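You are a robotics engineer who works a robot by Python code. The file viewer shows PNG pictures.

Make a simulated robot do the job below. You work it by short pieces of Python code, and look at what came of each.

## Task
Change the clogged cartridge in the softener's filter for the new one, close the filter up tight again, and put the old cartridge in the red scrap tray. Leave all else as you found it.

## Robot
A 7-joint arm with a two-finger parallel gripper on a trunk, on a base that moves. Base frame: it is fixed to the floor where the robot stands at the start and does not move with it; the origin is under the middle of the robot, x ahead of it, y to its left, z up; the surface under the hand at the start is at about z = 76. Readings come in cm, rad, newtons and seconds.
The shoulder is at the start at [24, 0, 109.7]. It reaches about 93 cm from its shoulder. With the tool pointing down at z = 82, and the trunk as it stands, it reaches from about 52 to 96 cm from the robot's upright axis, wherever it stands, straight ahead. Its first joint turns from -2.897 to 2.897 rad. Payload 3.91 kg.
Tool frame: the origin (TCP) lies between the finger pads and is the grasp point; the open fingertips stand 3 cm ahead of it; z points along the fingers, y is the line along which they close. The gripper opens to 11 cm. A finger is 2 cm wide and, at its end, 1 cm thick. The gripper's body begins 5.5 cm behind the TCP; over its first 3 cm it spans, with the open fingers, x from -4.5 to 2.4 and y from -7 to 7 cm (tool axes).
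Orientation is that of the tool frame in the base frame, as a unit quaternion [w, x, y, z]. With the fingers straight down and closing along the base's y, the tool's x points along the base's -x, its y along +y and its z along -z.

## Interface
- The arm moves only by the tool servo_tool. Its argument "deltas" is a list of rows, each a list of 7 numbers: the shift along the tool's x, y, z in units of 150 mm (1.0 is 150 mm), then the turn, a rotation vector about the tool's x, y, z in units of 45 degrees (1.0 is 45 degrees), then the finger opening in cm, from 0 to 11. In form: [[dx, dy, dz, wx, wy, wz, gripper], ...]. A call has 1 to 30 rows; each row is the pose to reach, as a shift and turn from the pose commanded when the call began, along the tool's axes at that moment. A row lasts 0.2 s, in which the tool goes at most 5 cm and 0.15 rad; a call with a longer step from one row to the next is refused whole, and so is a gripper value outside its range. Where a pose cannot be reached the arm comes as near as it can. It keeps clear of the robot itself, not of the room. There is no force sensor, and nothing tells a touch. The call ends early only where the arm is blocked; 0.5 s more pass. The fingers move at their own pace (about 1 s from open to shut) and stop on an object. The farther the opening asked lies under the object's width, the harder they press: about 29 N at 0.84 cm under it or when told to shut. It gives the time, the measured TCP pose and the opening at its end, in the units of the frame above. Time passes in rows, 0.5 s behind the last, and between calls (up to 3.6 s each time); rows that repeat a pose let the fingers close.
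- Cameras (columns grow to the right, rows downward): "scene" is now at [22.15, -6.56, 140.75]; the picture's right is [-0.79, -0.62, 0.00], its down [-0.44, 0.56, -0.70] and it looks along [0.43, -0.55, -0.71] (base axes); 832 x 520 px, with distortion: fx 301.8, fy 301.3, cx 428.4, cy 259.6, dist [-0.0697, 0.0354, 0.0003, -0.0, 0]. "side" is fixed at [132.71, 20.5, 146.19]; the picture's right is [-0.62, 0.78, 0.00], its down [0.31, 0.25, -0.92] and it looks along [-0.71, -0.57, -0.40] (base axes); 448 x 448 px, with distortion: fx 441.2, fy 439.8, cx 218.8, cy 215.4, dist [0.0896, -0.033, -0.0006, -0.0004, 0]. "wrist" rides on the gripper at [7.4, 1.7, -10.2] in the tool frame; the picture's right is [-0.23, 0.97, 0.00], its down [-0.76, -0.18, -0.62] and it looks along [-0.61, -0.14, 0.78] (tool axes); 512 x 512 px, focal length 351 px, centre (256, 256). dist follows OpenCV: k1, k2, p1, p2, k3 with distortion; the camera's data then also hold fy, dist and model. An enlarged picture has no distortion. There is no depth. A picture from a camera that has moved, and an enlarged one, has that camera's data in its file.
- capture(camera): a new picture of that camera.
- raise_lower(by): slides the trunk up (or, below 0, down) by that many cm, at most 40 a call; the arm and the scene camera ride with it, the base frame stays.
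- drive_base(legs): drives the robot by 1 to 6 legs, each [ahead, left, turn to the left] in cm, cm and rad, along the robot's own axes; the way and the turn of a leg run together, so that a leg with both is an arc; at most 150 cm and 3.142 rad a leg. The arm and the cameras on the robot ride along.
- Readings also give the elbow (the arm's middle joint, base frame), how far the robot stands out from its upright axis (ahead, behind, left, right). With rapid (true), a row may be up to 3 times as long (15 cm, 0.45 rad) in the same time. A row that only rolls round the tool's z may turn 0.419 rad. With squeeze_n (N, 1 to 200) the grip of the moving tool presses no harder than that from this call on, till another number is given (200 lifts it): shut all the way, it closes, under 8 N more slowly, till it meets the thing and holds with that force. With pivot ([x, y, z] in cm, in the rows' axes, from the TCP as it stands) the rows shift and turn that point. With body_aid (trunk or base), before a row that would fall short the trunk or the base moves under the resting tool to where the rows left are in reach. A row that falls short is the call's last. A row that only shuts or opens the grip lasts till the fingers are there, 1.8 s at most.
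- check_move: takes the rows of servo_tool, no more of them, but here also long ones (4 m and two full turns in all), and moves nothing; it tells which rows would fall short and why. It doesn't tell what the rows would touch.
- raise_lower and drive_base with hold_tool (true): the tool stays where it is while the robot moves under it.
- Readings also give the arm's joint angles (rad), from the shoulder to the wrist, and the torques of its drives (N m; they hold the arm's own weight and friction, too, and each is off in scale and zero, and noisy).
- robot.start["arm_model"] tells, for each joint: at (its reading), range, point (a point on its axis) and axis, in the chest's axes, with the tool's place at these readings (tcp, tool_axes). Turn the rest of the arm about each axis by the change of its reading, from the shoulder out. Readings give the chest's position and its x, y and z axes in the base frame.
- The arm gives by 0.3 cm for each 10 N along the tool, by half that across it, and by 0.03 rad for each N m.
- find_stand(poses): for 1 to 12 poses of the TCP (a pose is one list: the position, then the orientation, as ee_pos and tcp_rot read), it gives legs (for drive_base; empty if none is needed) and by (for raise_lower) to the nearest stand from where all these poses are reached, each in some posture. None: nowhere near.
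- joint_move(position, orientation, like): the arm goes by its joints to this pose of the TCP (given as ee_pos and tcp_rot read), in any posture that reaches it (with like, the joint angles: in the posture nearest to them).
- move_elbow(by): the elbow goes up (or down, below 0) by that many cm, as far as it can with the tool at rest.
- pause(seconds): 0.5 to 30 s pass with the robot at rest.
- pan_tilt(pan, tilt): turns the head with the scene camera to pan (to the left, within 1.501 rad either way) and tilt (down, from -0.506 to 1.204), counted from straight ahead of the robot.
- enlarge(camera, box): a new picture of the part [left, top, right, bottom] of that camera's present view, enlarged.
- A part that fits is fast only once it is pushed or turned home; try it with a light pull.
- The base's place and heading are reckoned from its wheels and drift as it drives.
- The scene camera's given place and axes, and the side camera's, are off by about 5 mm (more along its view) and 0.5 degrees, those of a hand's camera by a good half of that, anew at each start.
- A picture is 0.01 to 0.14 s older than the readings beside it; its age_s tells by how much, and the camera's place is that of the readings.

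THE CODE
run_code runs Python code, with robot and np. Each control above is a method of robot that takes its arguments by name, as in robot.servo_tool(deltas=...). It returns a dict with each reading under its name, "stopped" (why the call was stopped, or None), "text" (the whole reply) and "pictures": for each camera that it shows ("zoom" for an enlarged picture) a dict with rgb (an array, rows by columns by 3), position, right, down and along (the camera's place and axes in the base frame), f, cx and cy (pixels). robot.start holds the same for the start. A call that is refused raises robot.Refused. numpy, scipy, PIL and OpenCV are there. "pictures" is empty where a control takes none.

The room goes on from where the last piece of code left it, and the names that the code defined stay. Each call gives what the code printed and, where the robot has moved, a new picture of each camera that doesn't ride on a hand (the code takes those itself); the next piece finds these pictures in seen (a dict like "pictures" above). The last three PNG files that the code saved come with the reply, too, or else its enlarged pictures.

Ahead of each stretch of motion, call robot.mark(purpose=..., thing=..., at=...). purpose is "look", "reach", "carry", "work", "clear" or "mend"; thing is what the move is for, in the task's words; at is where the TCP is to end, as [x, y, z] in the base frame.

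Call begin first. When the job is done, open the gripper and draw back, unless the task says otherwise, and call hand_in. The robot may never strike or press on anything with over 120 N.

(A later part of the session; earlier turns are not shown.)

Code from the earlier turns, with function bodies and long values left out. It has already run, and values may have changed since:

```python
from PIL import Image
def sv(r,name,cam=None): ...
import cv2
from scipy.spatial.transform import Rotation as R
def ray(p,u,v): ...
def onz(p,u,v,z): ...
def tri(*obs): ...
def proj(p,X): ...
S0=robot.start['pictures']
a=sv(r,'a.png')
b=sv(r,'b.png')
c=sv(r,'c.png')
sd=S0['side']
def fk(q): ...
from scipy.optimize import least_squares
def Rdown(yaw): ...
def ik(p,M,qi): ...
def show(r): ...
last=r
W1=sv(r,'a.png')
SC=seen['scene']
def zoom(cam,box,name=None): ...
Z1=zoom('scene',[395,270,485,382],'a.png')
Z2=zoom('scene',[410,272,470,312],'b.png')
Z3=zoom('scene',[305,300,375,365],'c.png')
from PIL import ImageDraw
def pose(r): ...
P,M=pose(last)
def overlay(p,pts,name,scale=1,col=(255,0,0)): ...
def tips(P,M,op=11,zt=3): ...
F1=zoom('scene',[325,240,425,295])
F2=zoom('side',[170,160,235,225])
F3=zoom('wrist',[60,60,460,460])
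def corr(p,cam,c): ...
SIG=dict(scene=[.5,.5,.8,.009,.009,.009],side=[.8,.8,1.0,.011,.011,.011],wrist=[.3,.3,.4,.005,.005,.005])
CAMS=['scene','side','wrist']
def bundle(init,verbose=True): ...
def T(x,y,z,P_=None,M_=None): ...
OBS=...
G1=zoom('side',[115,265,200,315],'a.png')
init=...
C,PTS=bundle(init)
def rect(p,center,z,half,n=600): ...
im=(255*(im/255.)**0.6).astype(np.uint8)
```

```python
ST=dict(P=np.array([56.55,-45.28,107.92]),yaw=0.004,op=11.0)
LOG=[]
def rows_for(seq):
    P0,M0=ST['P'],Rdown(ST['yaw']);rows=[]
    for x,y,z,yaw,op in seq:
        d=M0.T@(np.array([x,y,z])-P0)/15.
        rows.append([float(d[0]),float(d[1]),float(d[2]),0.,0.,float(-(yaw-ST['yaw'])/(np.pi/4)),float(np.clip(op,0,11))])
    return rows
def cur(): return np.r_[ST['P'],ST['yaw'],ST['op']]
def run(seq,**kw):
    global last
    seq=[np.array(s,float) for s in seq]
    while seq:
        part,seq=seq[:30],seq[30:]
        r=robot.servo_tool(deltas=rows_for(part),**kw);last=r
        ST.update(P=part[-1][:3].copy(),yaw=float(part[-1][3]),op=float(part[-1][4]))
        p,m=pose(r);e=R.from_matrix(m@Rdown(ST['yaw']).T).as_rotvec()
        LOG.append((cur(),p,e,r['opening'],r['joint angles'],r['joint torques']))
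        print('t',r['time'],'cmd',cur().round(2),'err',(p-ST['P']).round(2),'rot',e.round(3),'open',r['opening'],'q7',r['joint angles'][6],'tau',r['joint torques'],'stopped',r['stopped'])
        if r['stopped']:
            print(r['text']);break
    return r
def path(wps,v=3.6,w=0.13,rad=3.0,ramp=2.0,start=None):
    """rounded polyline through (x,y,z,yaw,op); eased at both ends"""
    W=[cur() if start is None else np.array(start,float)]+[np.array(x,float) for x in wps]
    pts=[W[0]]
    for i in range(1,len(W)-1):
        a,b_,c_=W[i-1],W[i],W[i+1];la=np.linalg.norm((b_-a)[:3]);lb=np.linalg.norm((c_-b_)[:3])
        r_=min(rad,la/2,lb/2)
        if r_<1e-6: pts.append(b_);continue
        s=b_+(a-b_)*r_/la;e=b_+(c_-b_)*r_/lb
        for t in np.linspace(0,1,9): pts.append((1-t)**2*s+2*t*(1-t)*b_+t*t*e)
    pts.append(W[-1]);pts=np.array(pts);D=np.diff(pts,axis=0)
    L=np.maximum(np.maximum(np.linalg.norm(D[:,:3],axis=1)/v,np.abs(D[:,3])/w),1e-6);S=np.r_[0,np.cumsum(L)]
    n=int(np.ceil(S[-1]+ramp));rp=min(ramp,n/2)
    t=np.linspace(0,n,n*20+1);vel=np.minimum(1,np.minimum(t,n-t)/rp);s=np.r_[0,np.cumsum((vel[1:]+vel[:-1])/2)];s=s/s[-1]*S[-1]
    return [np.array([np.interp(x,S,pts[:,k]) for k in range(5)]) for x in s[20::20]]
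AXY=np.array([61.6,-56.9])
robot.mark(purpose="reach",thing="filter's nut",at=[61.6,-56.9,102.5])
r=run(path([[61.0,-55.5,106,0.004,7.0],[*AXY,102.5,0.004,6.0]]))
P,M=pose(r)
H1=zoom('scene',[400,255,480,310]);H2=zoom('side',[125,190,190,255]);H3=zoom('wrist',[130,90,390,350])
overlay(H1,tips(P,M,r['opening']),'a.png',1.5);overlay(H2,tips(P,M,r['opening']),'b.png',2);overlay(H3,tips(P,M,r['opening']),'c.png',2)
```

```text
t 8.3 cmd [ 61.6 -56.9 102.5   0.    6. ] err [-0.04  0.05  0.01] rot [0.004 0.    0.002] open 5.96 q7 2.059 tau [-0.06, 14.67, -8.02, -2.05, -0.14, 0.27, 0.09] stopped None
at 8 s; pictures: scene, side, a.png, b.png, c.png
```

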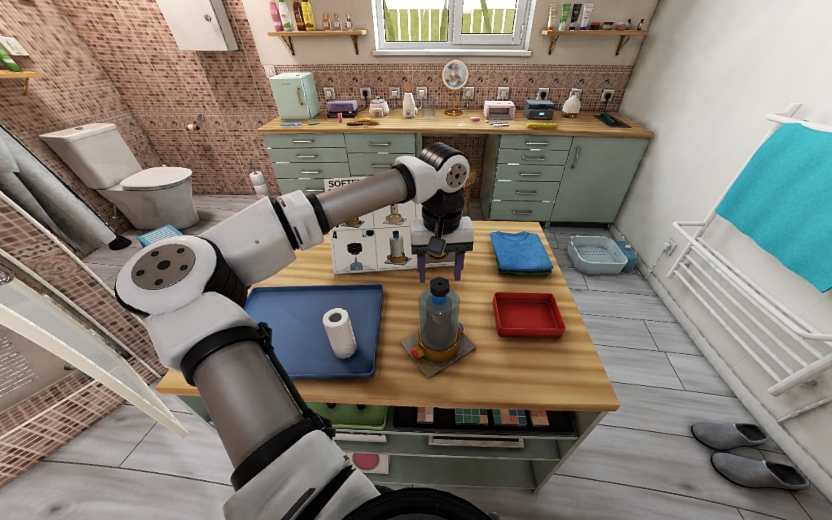

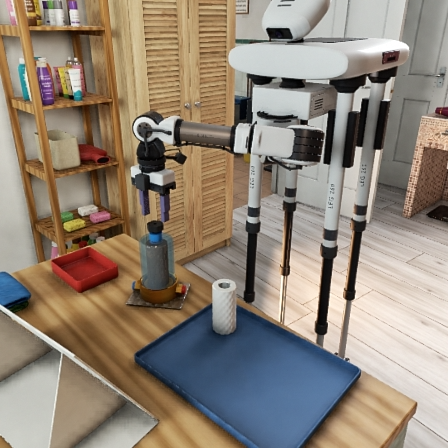

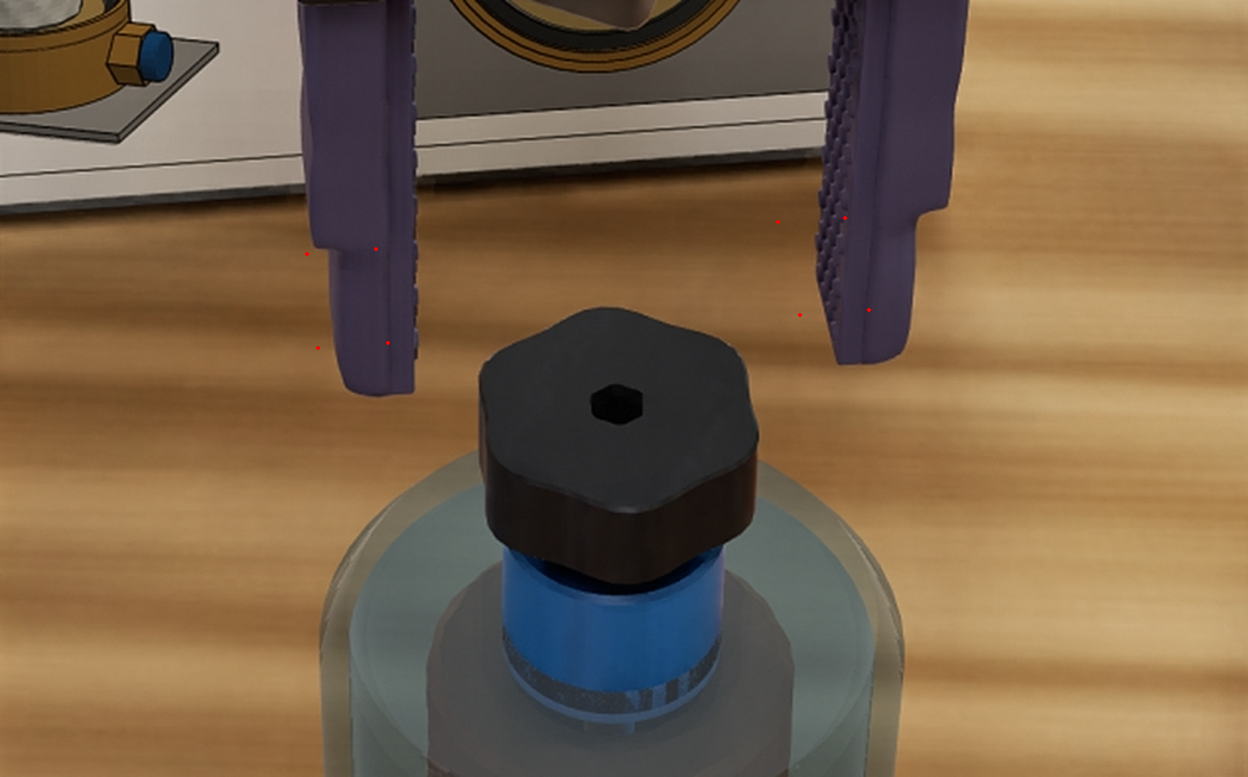

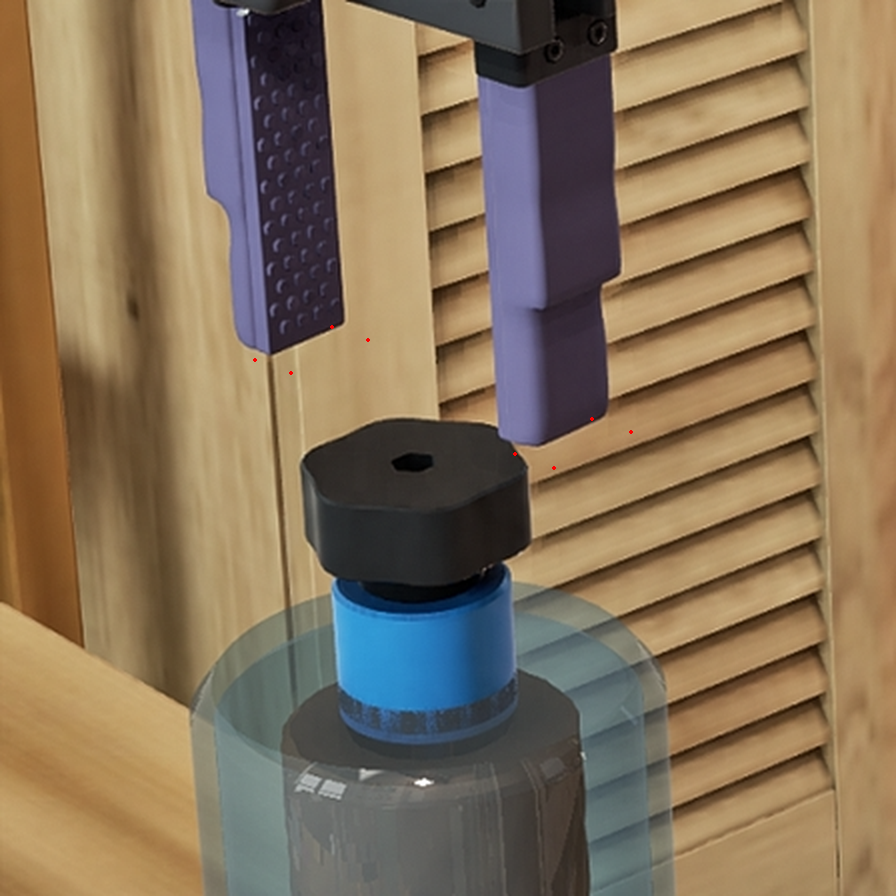

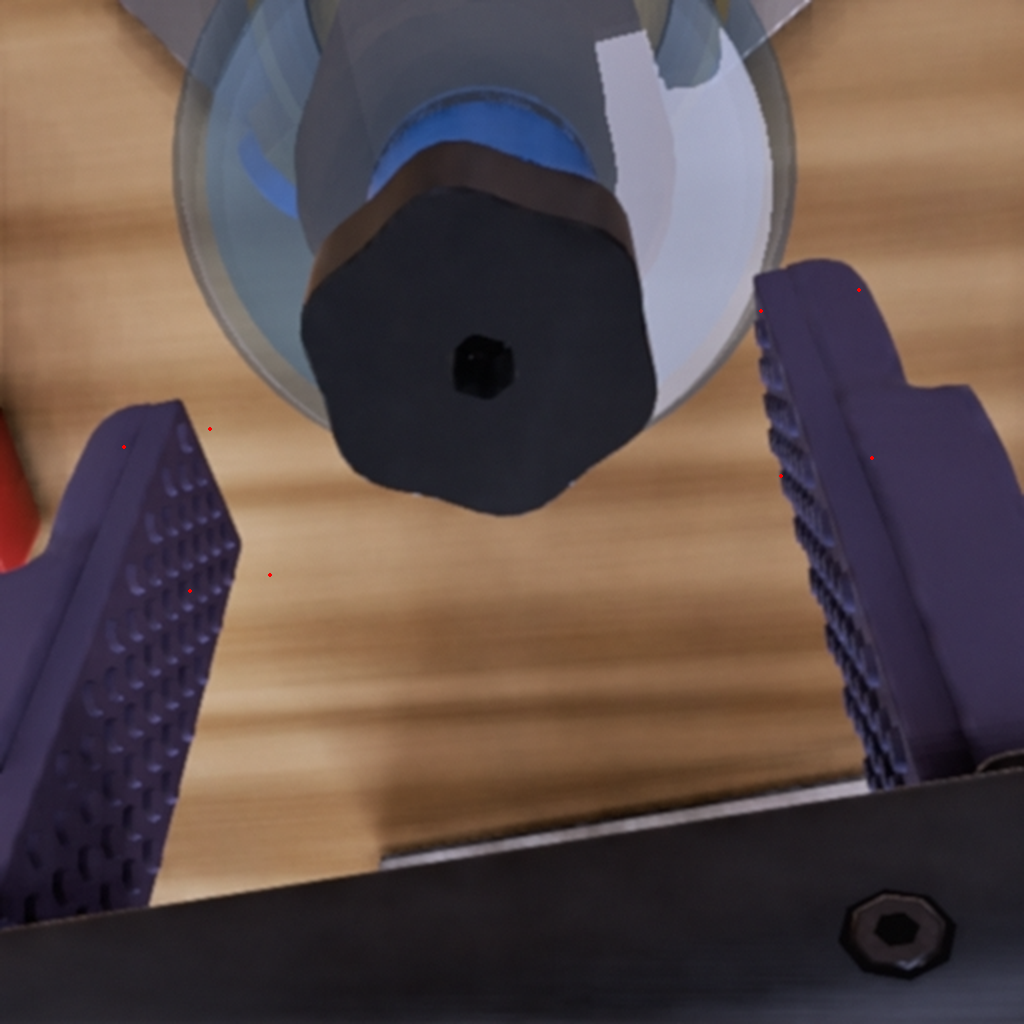

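```python
P2=ST['P']+0.5*(P-ST['P']);M2=Rdown(0.004);h=3.0+0.06
def T2(x,y,z): return T(x,y,z,P2,M2)
OBS+=[('scene',H1,414/1.5,393/1.5,T2(1,h,3),.05),('scene',H1,837/1.5,364/1.5,T2(1,-h,3),.05),('scene',H1,816/1.5,268/1.5,T2(-1,-h,3),.08),
('side',H2,270/2,353/2,T2(-1,-h,3),.05),('side',H2,344/2,323/2,T2(1,-h,3),.05),('side',H2,499/2,440/2,T2(-1,h,3),.07),
('wrist',H3,754/2,275/2,T2(1,h,3),.03),('wrist',H3,180/2,400/2,T2(1,-h,3),.03),('wrist',H3,241/2,545/2,T2(-1,-h,3),.03),
('scene',H1,617/1.5,404/1.5,'knob',.03),('side',H2,412/2,463/2,'knob',.03),('wrist',H3,484/2,367/2,'knob',.03)]
OBS+=[('side',G1,344,324,'plA',.1),('side',G1,397,188,'plB',.1)]
C,PTS=bundle(PTS)
def circ(c,z,r,n=36): return [np.array([c[0]+r*np.cos(t),c[1]+r*np.sin(t),z]) for t in np.linspace(0,2*np.pi,n,endpoint=False)]
k=PTS['knob']
pts=circ(k,k[2],2.15)+circ(k,k[2]-1.6,2.15)+circ(k,95.4,1.7)+circ(k,93.3,1.7)+circ(k,93.2,4.55,60)+circ(k,92.4,2.85)
overlay(corr(H2,'side',C),pts,'a.png',2);overlay(corr(H1,'scene',C),pts,'b.png',1.5)
```

```text
scene tip [0.03 0.05]; scene tip [ 0.04 -0.04]; scene tip [-0.08  0.06]; side tip [0.04 0.04]; side tip [0.1 0. ]; side tip [-0.07 -0.05]; wrist tip [-0.01 -0.14]; wrist tip [-0.02 -0.1 ]; wrist tip [ 0.02 -0.19]; wrist tip [-0.03 -0.28]; scene knob [-0.01 -0.01]; side knob [0.02 0.04]; scene new [0.   0.02]; side new [ 0.01 -0.01]; wrist new [0.02 0.09]; scene plA [-0.02 -0.04]; wrist plA [-0.03 -0.07]; scene plC [-0.01  0.01]; wrist plC [-0.02  0.02]; scene plB [-0.02  0.02]; wrist plB [-0.03  0.03]; scene tip [-0.   -0.01]; scene tip [ 0.02 -0.01]; scene tip [-0.    0.02]; side tip [-0.06  0.02]; side tip [-0.   -0.04]; side tip [-0.06 -0.03]; wrist tip [0.01 0.01]; wrist tip [-0.    0.01]; wrist tip [0.03 0.08]; scene knob [ 0.01 -0.  ]; side knob [0.02 0.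  ]; wrist knob [-0.02  0.02]; side plA [-0.02  0.02]; side plB [-0.03 -0.01]; 
{'scene': array([-0.013, -0.254,  0.037,  0.007, -0.007, -0.001]), 'side': array([ 0.209, -0.083, -0.267, -0.003,  0.002, -0.001]), 'wrist': array([ 0.194,  0.23 ,  0.291, -0.003, -0.003, -0.001])}
{'knob': array([ 61.79, -56.92,  97.81]), 'new': array([ 62.38, -33.6 ,  88.82]), 'plA': array([ 63.42, -47.44,  76.3 ]), 'plC': array([ 60.16, -66.48,  76.28]), 'plB': array([ 52.68, -53.55,  76.48])}
at 8 s; pictures: a.png, b.png
```

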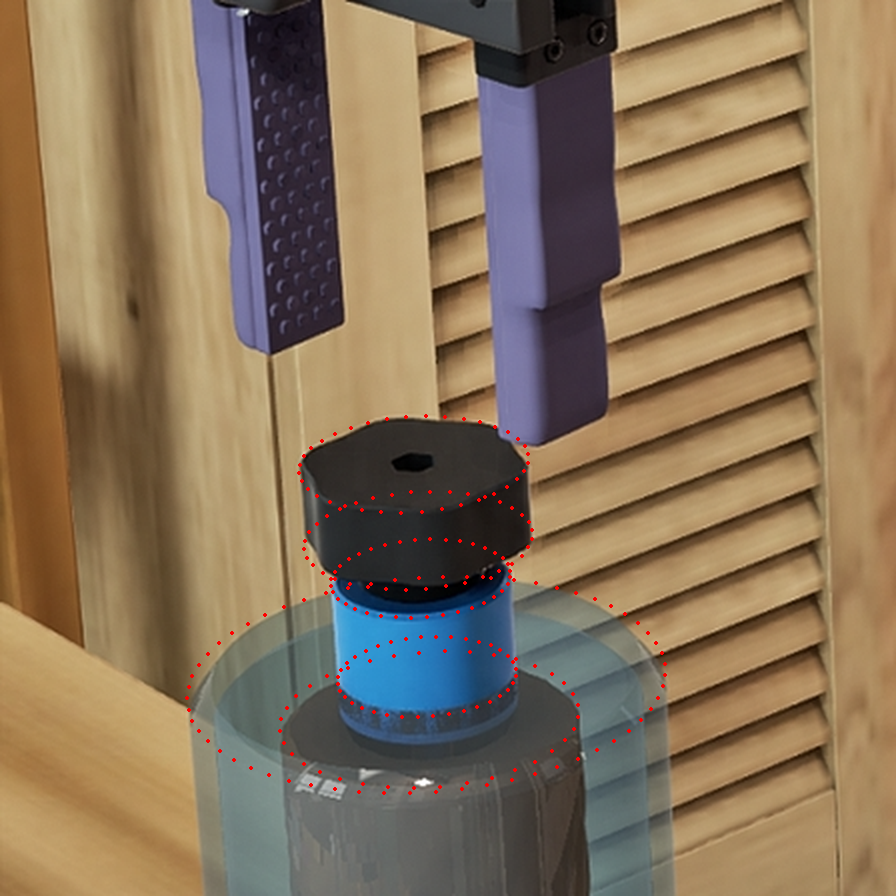

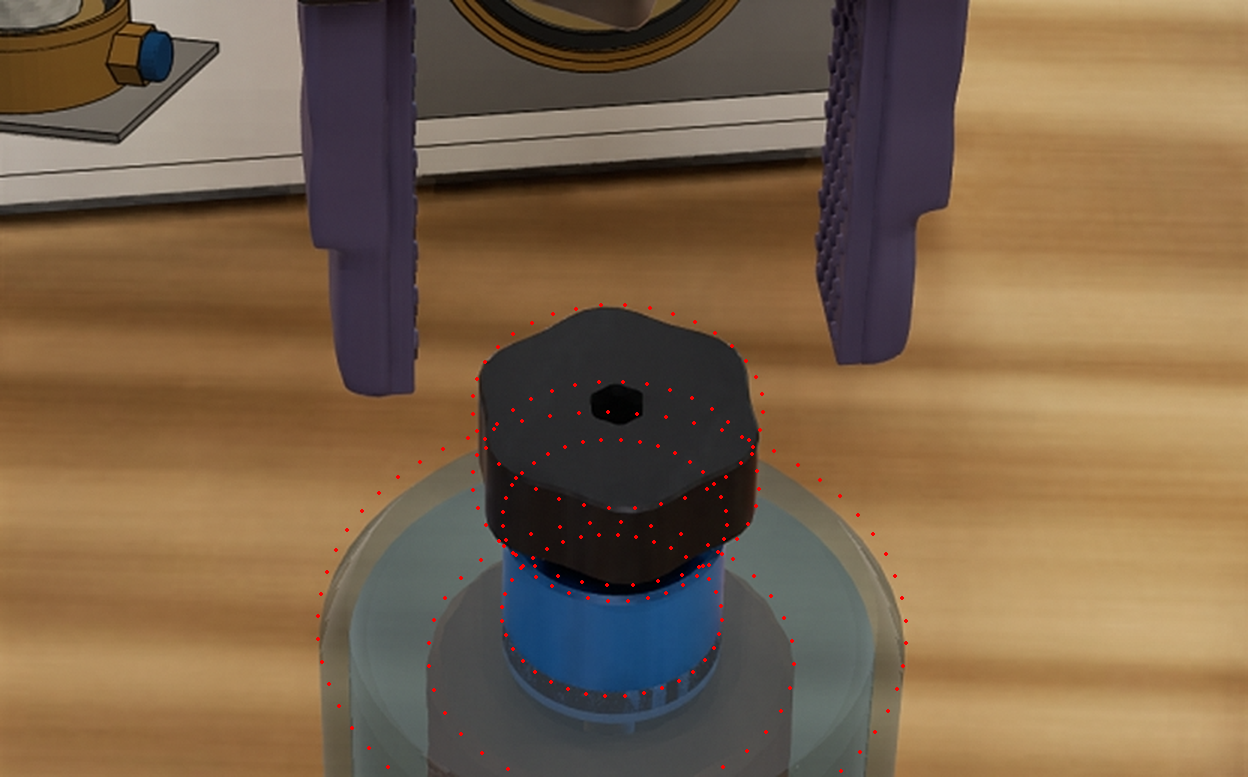

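```python
P1=np.array([56.6,-45.28,107.93]);M1=R.from_quat([-0.002,1,0.001,0]).as_matrix()
for p,(PP,MM) in ((S0['wrist'],pose(robot.start)),(W1,(P1,M1)),(F3,(P1,M1)),(H3,(P,M))):
    print((MM.T@(p['position']-PP)).round(2),(MM.T@p['right']).round(4),(MM.T@p['down']).round(4),(MM.T@p['along']).round(4),p['f'],p['cx'],p['cy'])
```

```text
[  7.3    1.63 -10.27] [-2.268e-01  9.739e-01 -3.000e-04] [-0.7628 -0.1779 -0.6215] [-0.6053 -0.1408  0.7833] 351.1 256.0 256.0
[  7.44   1.76 -10.29] [-0.2283  0.9736  0.0033] [-0.7605 -0.1761 -0.6251] [-0.6079 -0.1453  0.7806] 351.1 256.0 256.0
[  7.44   1.76 -10.29] [-0.2283  0.9736  0.0033] [-0.7605 -0.1761 -0.6251] [-0.6079 -0.1453  0.7806] 449.4 250.9 250.9
[  7.54   1.74 -10.23] [-2.277e-01  9.738e-01 -2.000e-04] [-0.7607 -0.1781 -0.6242] [-0.6079 -0.1419  0.7812] 691.4 248.1 326.9
at 8 s; pictures: none, as the robot has not moved
```

```python
WB=np.array([[-0.2276,0.9738,0.0],[-0.7612,-0.1779,-0.6236],[-0.6072,-0.1419,0.7818]]);U_,_,V_=np.linalg.svd(WB);WB=U_@V_
WP=np.array([7.42,1.7,-10.24])
def wfix(p,PP=None,MM=None):
    PP=ST['P'] if PP is None else PP;MM=Rdown(ST['yaw']) if MM is None else MM
    p['position']=PP+MM@WP;p['right'],p['down'],p['along']=[MM@x for x in WB];return p
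wfix(W1,P1,M1);wfix(F3,P1,M1);wfix(H3,P2,M2)
C,PTS=bundle(PTS)
```

```text
scene tip [0.04 0.06]; scene tip [ 0.05 -0.03]; scene tip [-0.09  0.07]; side tip [0.04 0.05]; side tip [0.1  0.01]; side tip [-0.08 -0.04]; wrist tip [-0.04 -0.02]; wrist tip [-0.05  0.02]; wrist tip [-0.01 -0.06]; wrist tip [-0.06 -0.16]; scene knob [-0.   -0.02]; side knob [0.01 0.04]; scene new [0.01 0.03]; side new [ 0.01 -0.01]; wrist new [0.02 0.12]; scene plA [-0.02 -0.03]; wrist plA [-0.04 -0.05]; scene plC [-0.03  0.03]; wrist plC [-0.04  0.05]; scene plB [-0.03  0.02]; wrist plB [-0.07  0.05]; scene tip [-0.01 -0.01]; scene tip [ 0.01 -0.01]; scene tip [-0.    0.03]; side tip [-0.05  0.01]; side tip [ 0.01 -0.04]; side tip [-0.06 -0.03]; wrist tip [ 0.02 -0.01]; wrist tip [-0.   -0.01]; wrist tip [0.03 0.05]; scene knob [ 0.01 -0.01]; side knob [0.02 0.  ]; wrist knob [-0.01  0.  ]; side plA [-0.01  0.02]; side plB [-0.02 -0.01]; 
{'scene': array([ 0.053, -0.343, -0.002,  0.006, -0.008, -0.001]), 'side': array([ 0.212, -0.06 , -0.399, -0.003,  0.002, -0.002]), 'wrist': array([ 0.292,  0.079,  0.226, -0.007, -0.007, -0.001])}
{'knob': array([ 61.8 , -56.93,  97.81]), 'new': array([ 62.36, -33.58,  88.81]), 'plA': array([ 63.4 , -47.41,  76.27]), 'plC': array([ 60.11, -66.45,  76.26]), 'plB': array([ 52.65, -53.54,  76.45])}
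at 8 s; pictures: none, as the robot has not moved
```

```python
AXY=np.array([61.78,-56.93]);ZK=99.0
robot.mark(purpose="reach",thing="filter's nut",at=[*AXY,ZK])
seq=path([[*AXY,ZK,0.004,5.6]],v=2.0)
seq+=[np.r_[AXY,ZK,0.004,0.0]]
r=run(seq)
def views(sb=[400,255,480,310],db=[125,190,190,255],wb=[130,130,390,390]):
    global H1,H2,H3
    H1=zoom('scene',sb,'a.png');H2=zoom('side',db,'b.png');H3=wfix(zoom('wrist',wb,'c.png'))
views()
```

```text
t 10.9 cmd [ 61.78 -56.93  99.     0.     0.  ] err [ 0.01 -0.07 -0.08] rot [0.002 0.    0.002] open 4.27 q7 2.051 tau [-0.58, 14.3, -8.25, -0.55, -0.24, -0.22, 0.18] stopped None
at 11 s; pictures: scene, side, a.png, b.png, c.png
```

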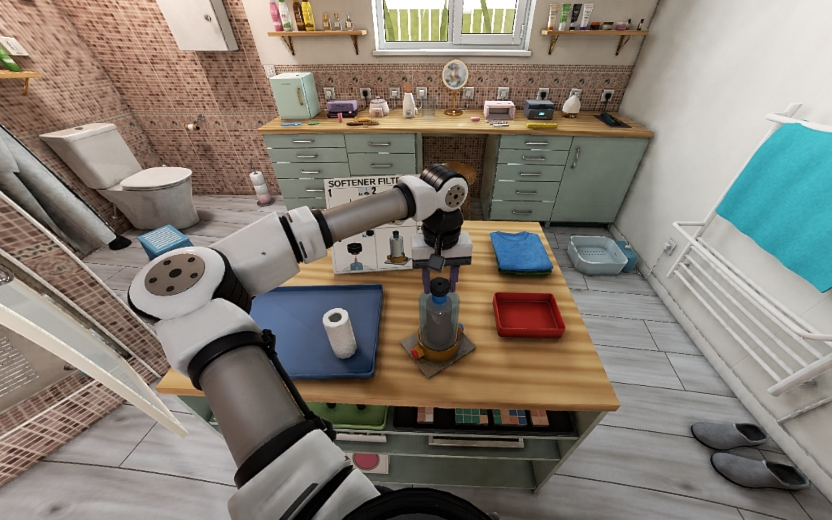

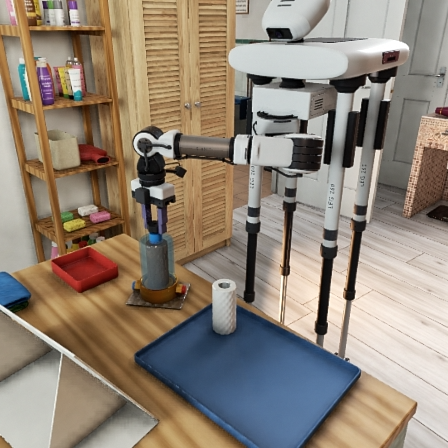

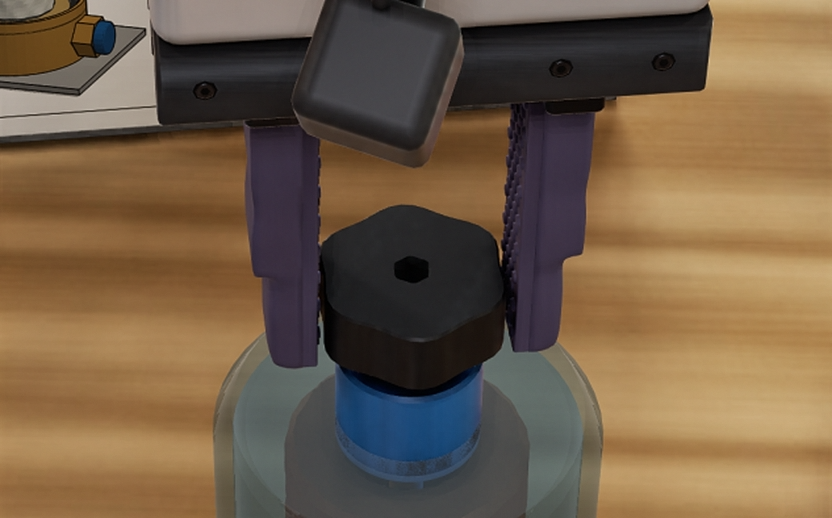

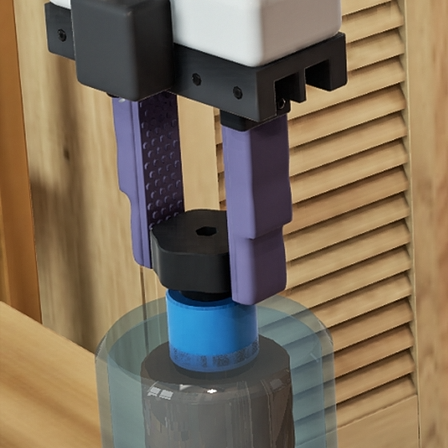

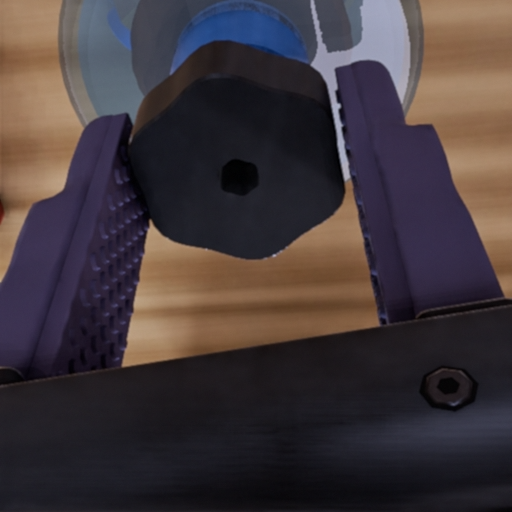

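```python
robot.mark(purpose="work",thing="filter's nut: unscrew",at=[*AXY,ZK])
r=run(path([[*AXY,ZK+0.02,0.454,0]],w=0.12,ramp=1.5))
views(sb=[390,255,490,385])
```

```text
t 12.4 cmd [ 61.78 -56.93  99.02   0.45   0.  ] err [ 0.01 -0.07 -0.1 ] rot [ 0.003  0.003 -0.002] open 4.27 q7 1.614 tau [-0.48, 14.72, -7.77, -0.99, -0.28, 0.17, 0.08] stopped None
at 12 s; pictures: scene, side, a.png, b.png, c.png
```

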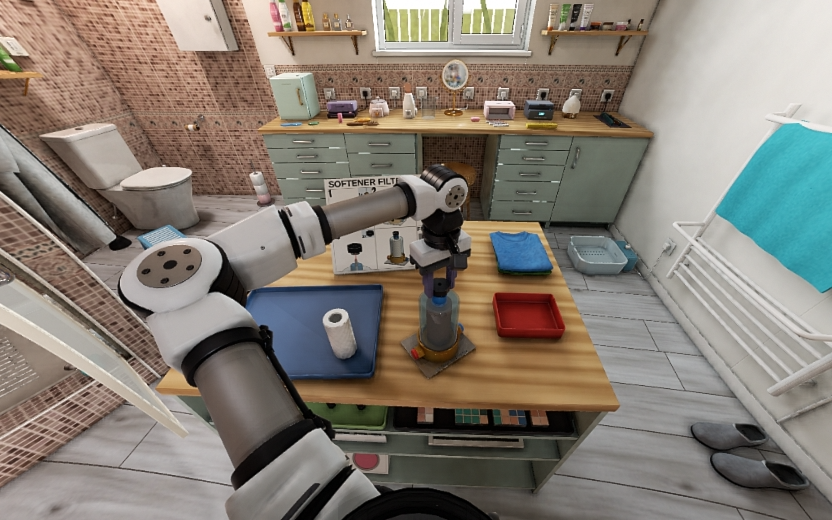

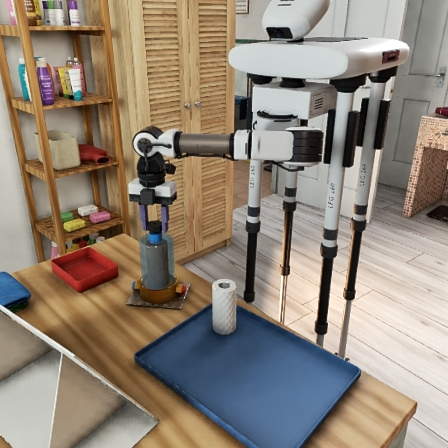

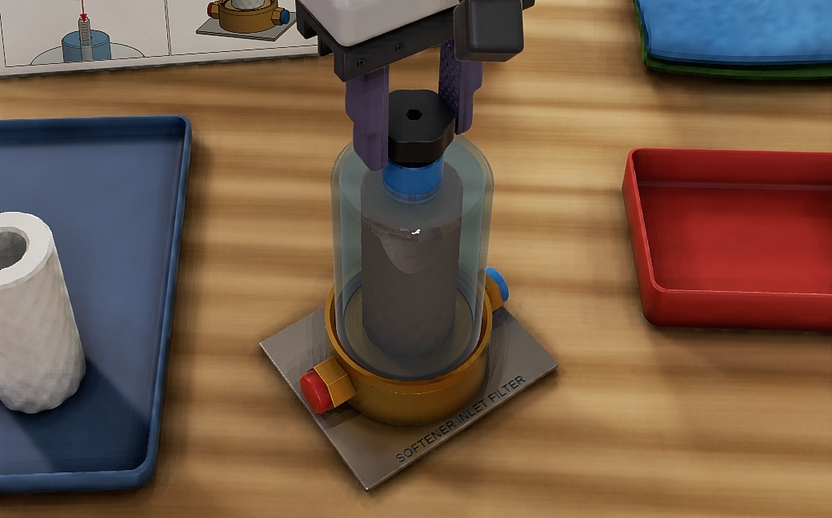

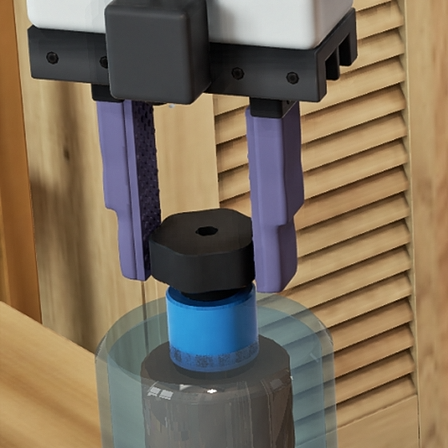

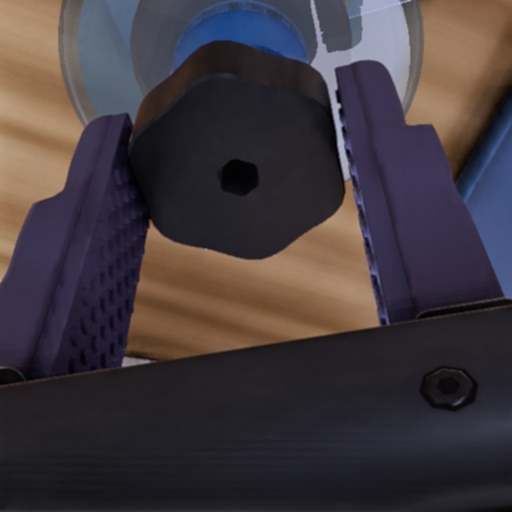

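```python
try:
    r=run(path([[*AXY,ZK+0.17,4.8,0]],w=0.38,ramp=2))
except robot.Refused as e:
    print('refused',e)
    r=run(path([[*AXY,ST['P'][2],4.8,0]],w=0.38,ramp=2))
views()
```

```text
t 16.1 cmd [ 61.78 -56.93  99.17   4.8    0.  ] err [-0.16  0.08 -0.09] rot [-0.001 -0.004  0.002] open 4.27 q7 -2.707 tau [-1.01, 16.39, -9.47, -2.58, -0.1, 0.03, 0.16] stopped None
at 16 s; pictures: scene, side, a.png, b.png, c.png
```

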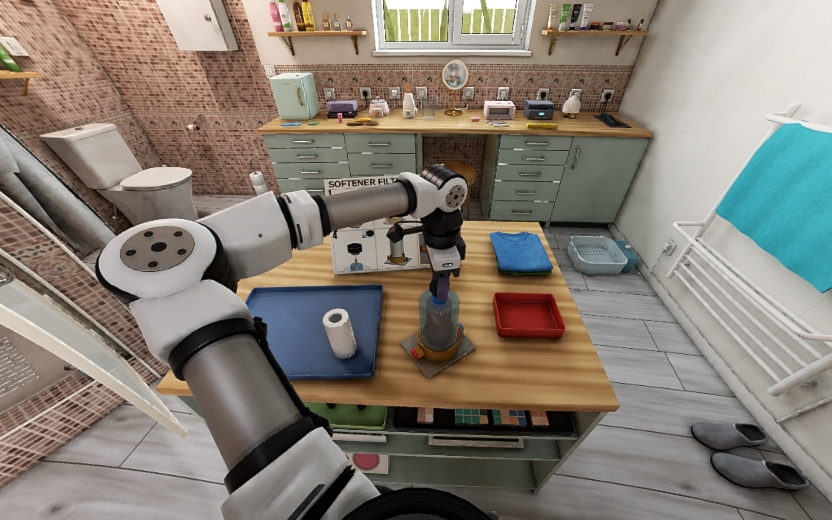

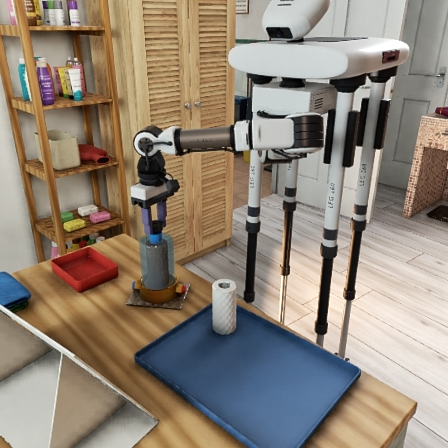

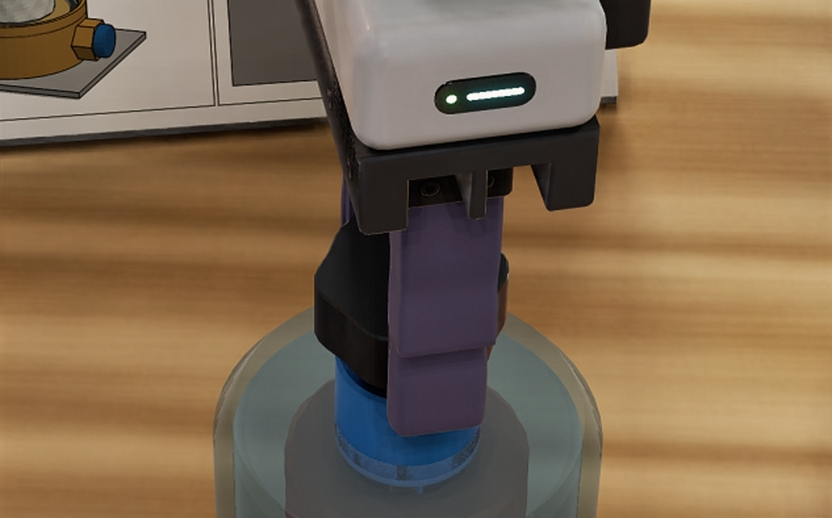

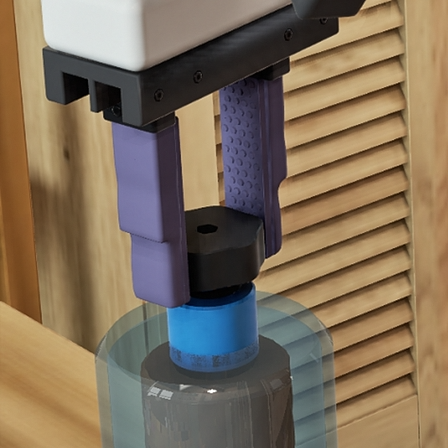

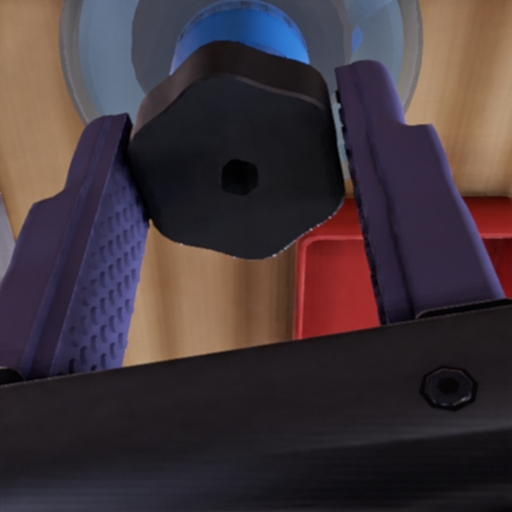

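```python
from scipy import ndimage as ni
def knob_z(zguess,name=None):
    p=zoom('side',[135,205,175,245],name);q=corr(p,'side',C)
    u,v=proj(q,[*PTS['knob'][:2],zguess]);g=ni.gaussian_filter(p['rgb'].astype(float).mean(2),1.2)
    u0,v0=int(u),int(v);sub=g[v0-16:v0+17,u0-22:u0+23]
    bg=np.median(sub);mn=sub.min();m=sub<(bg+mn)/2
    lab,n=ni.label(m);i=np.unravel_index(sub.argmin(),sub.shape);m=lab==lab[i]
    cy,cx=ni.center_of_mass(m);uu,vv=cx+u0-22,cy+v0-16
    u1,v1=proj(q,[*PTS['knob'][:2],zguess+1]);dz=(vv-v)/(v1-v)
    return round(zguess+dz,3),round((uu-u-(u1-u)*dz)*116/p['f'],3),int(m.sum())
print(knob_z(97.95), last['chest position'],last['joint angles'])
KZ=[(4.8,knob_z(97.95)[0])]
YE=4.8;YS=YE-5*np.pi/3
def unstroke(bias=0.2,pitch=0.15):
    z=ZK+(KZ[-1][1]-97.8)
    robot.mark(purpose="work",thing="filter's nut: regrip and unscrew",at=[*AXY,z])
    s=cur();s[4]=5.4
    seq=[s]+path([[*AXY,z,YS,5.4]],w=0.41,ramp=1.5,start=s)
    e=np.r_[AXY,z,YS,0.]
    run(seq+[e])
    run(path([[*AXY,z+pitch*5/6+bias,YE,0]],w=0.41,ramp=2))
    k=knob_z(KZ[-1][1]+0.15);KZ.append((KZ[-1][0]+5*np.pi/3,k[0]));print('knob',k,'rise',round(KZ[-1][1]-KZ[-2][1],3))
unstroke()
views()
```

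```text
(np.float64(97.93), np.float64(0.005), 398) [5.13, -49.8, 109.7] [-0.817, 1.916, 1.564, 1.883, 1.241, 1.471, -2.707]
t 22.0 cmd [ 61.78 -56.93  99.13  -0.44   0.  ] err [ 0.   -0.06  0.05] rot [-0.003  0.003 -0.002] open 4.26 q7 2.478 tau [-0.17, 13.84, -7.1, -0.82, -0.27, 0.42, 0.09] stopped None
t 25.4 cmd [ 61.78 -56.93  99.46   4.8    0.  ] err [ 0.   -0.09 -0.16] rot [-0.     0.003 -0.001] open 4.26 q7 -2.707 tau [-2.24, 16.61, -8.36, -2.73, 0.24, 0.58, 0.02] stopped None
knob (np.float64(98.04), np.float64(0.008), 384) rise 0.109
at 25 s; pictures: scene, side, a.png, b.png, c.png
```

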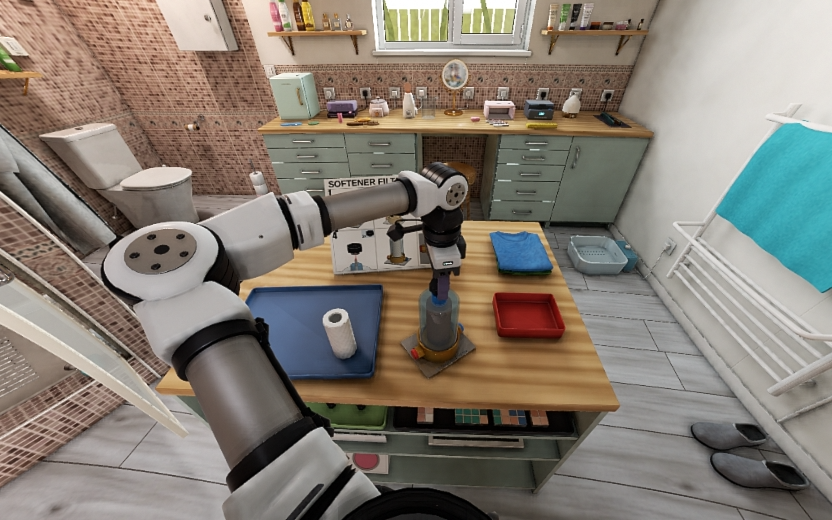

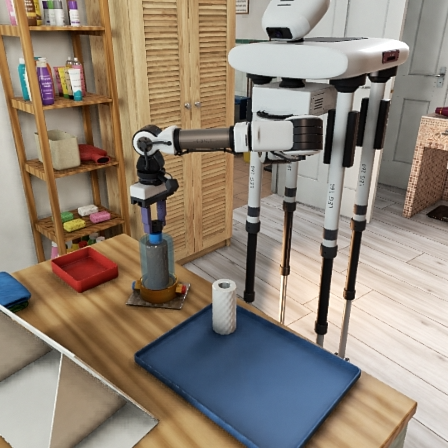

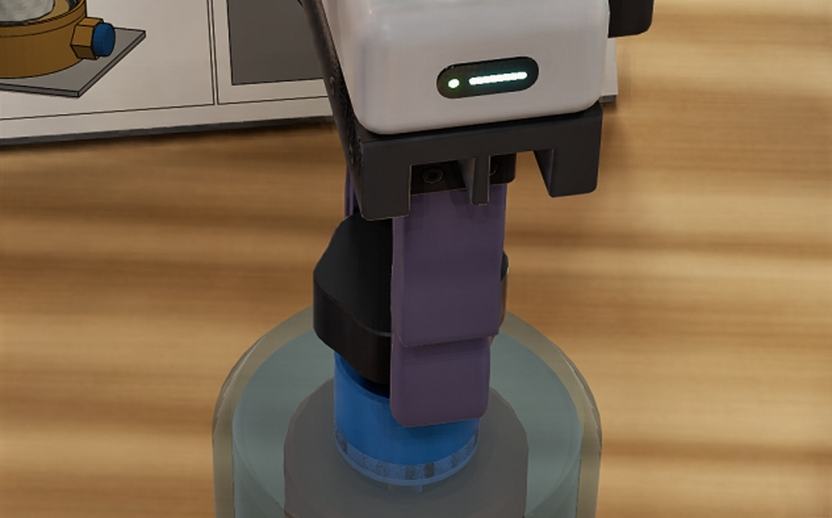

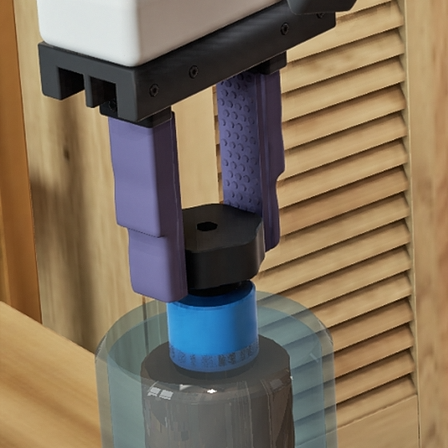

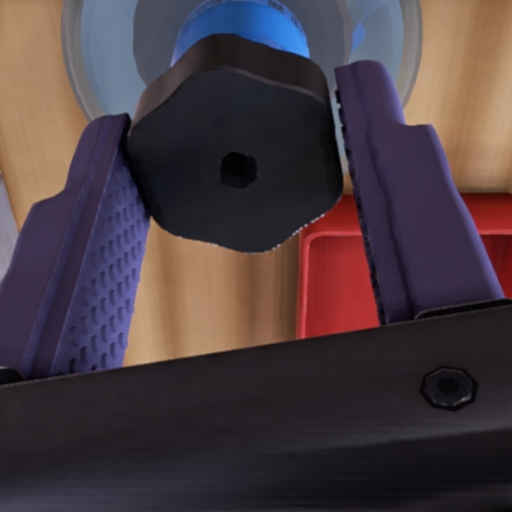

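```python
for i in range(3):
    unstroke(bias=0.2,pitch=0.125)
    if KZ[-1][1]-KZ[-2][1]>0.18: break
views()
```

```text
t 30.4 cmd [ 61.78 -56.93  99.24  -0.44   0.  ] err [-0.01  0.    0.06] rot [-0.002  0.     0.   ] open 4.23 q7 2.473 tau [-0.18, 15.09, -7.77, 0.41, -0.25, 0.21, 0.13] stopped None
t 33.8 cmd [ 61.78 -56.93  99.54   4.8    0.  ] err [-0.05 -0.05 -0.19] rot [-0.004  0.001  0.002] open 4.23 q7 -2.693 tau [-0.56, 15.47, -8.57, -2.77, -0.07, 0.34, 0.01] stopped None
knob (np.float64(98.143), np.float64(0.011), 395) rise 0.103
t 38.6 cmd [ 61.78 -56.93  99.34  -0.44   0.  ] err [-0.04 -0.01 -0.03] rot [-0.    -0.002 -0.004] open 4.23 q7 2.477 tau [-0.53, 15.04, -7.78, -1.02, -0.12, 0.23, 0.08] stopped None
t 42.0 cmd [ 61.78 -56.93  99.65   4.8    0.  ] err [-0.02  0.09 -0.21] rot [-0.003 -0.     0.003] open 4.23 q7 -2.702 tau [-1.55, 16.45, -9.13, -3.65, 0.19, 0.39, 0.1] stopped None
knob (np.float64(98.243), np.float64(0.005), 394) rise 0.1
t 47.2 cmd [ 61.78 -56.93  99.44  -0.44   0.  ] err [ 0.02  0.09 -0.04] rot [-0.002  0.002 -0.004] open 4.23 q7 2.475 tau [-0.04, 14.8, -8.24, -0.79, -0.24, 0.31, 0.06] stopped None
t 50.7 cmd [ 61.78 -56.93  99.75   4.8    0.  ] err [-0.02  0.05 -0.09] rot [-0.001  0.001  0.003] open 4.23 q7 -2.71 tau [-0.3, 14.25, -7.66, -2.38, -0.16, 0.33, 0.07] stopped None
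knob (np.float64(98.532), np.float64(0.027), 390) rise 0.289
at 51 s; pictures: scene, side, a.png, b.png, c.png
```

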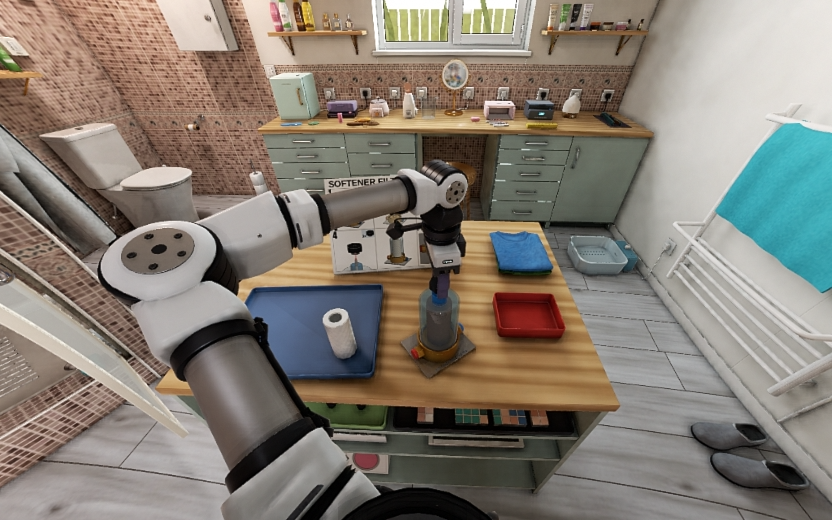

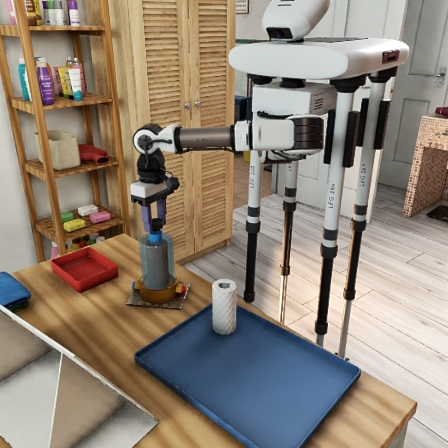

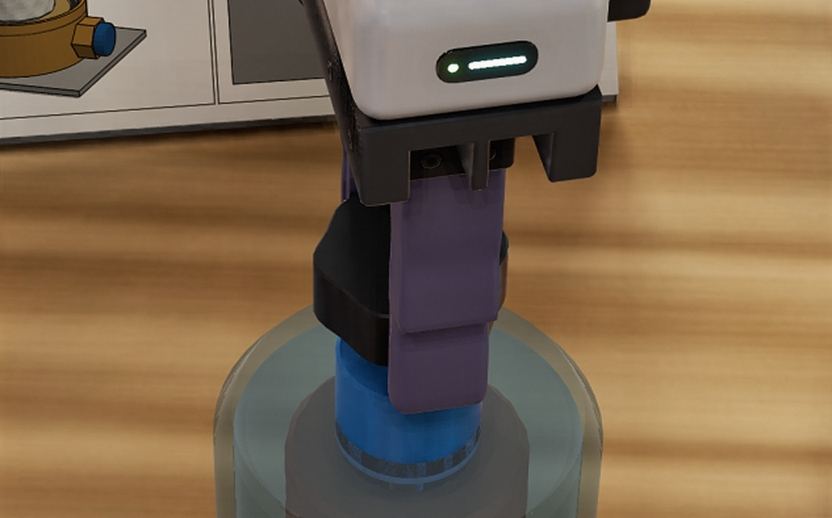

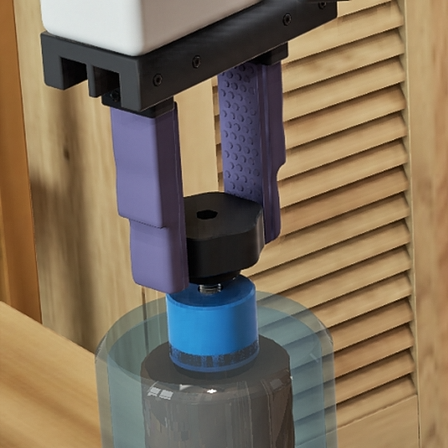

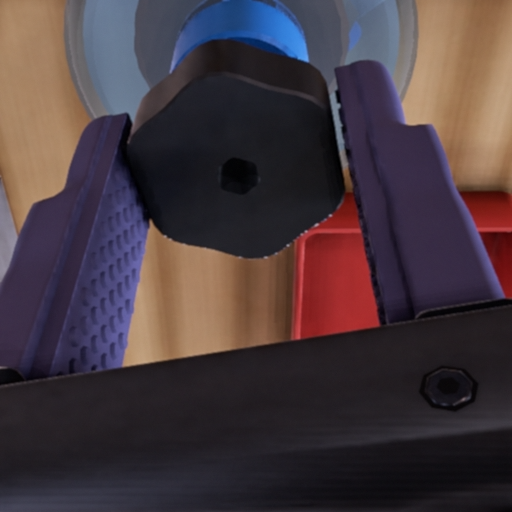

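```python
NUT_FREE=dict(cmd=cur(),kz=KZ[-1][1],wrist=H3)
n=PTS['new']
pts=circ(n,n[2],2.85)+circ(n,76.0,2.85)+circ(n,n[2],1.25)
overlay(corr(c,'side',C),pts,'a.png',2);overlay(corr(Z3,'scene',C),pts,'b.png',1.3)
SCc=corr(SC,'scene',C);SDc=corr(sd,'side',C)
for nm,u1,u2 in (('blue far right',(383,286),(135,355)),('blue near left',(205,377),(361,369)),('blue near right',(373,375),(226,296)),('red far right',(553,294),(51,262)),('red far left',(494,293),(79,282)),('red near left',(500,327),(118,266)),('red near right',(565,328),(88,247))):
    print(nm,tri((SCc,*u1),(SDc,*u2)))
zoom('side',[135,205,175,250],'c.png');
```

```text
blue far right (array([ 83.22115982, -42.57566661,  77.35695229]), [0.06, 0.06])
blue near left (array([56.26772006, -1.70915591, 77.78148128]), [0.26, 0.26])
blue near right (array([ 53.35515824, -40.62023535,  78.01736581]), [0.55, 0.55])
red far right (array([ 73.05418078, -91.27595511,  79.29714111]), [0.26, 0.26])
red far left (array([ 74.98478385, -74.464798  ,  79.6956929 ]), [0.04, 0.04])
red near left (array([ 62.90076951, -72.84154382,  79.82588669]), [0.1, 0.1])
red near right (array([ 61.00083071, -89.52016572,  79.74404709]), [0.0, 0.0])
at 51 s; pictures: a.png, b.png, c.png
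```

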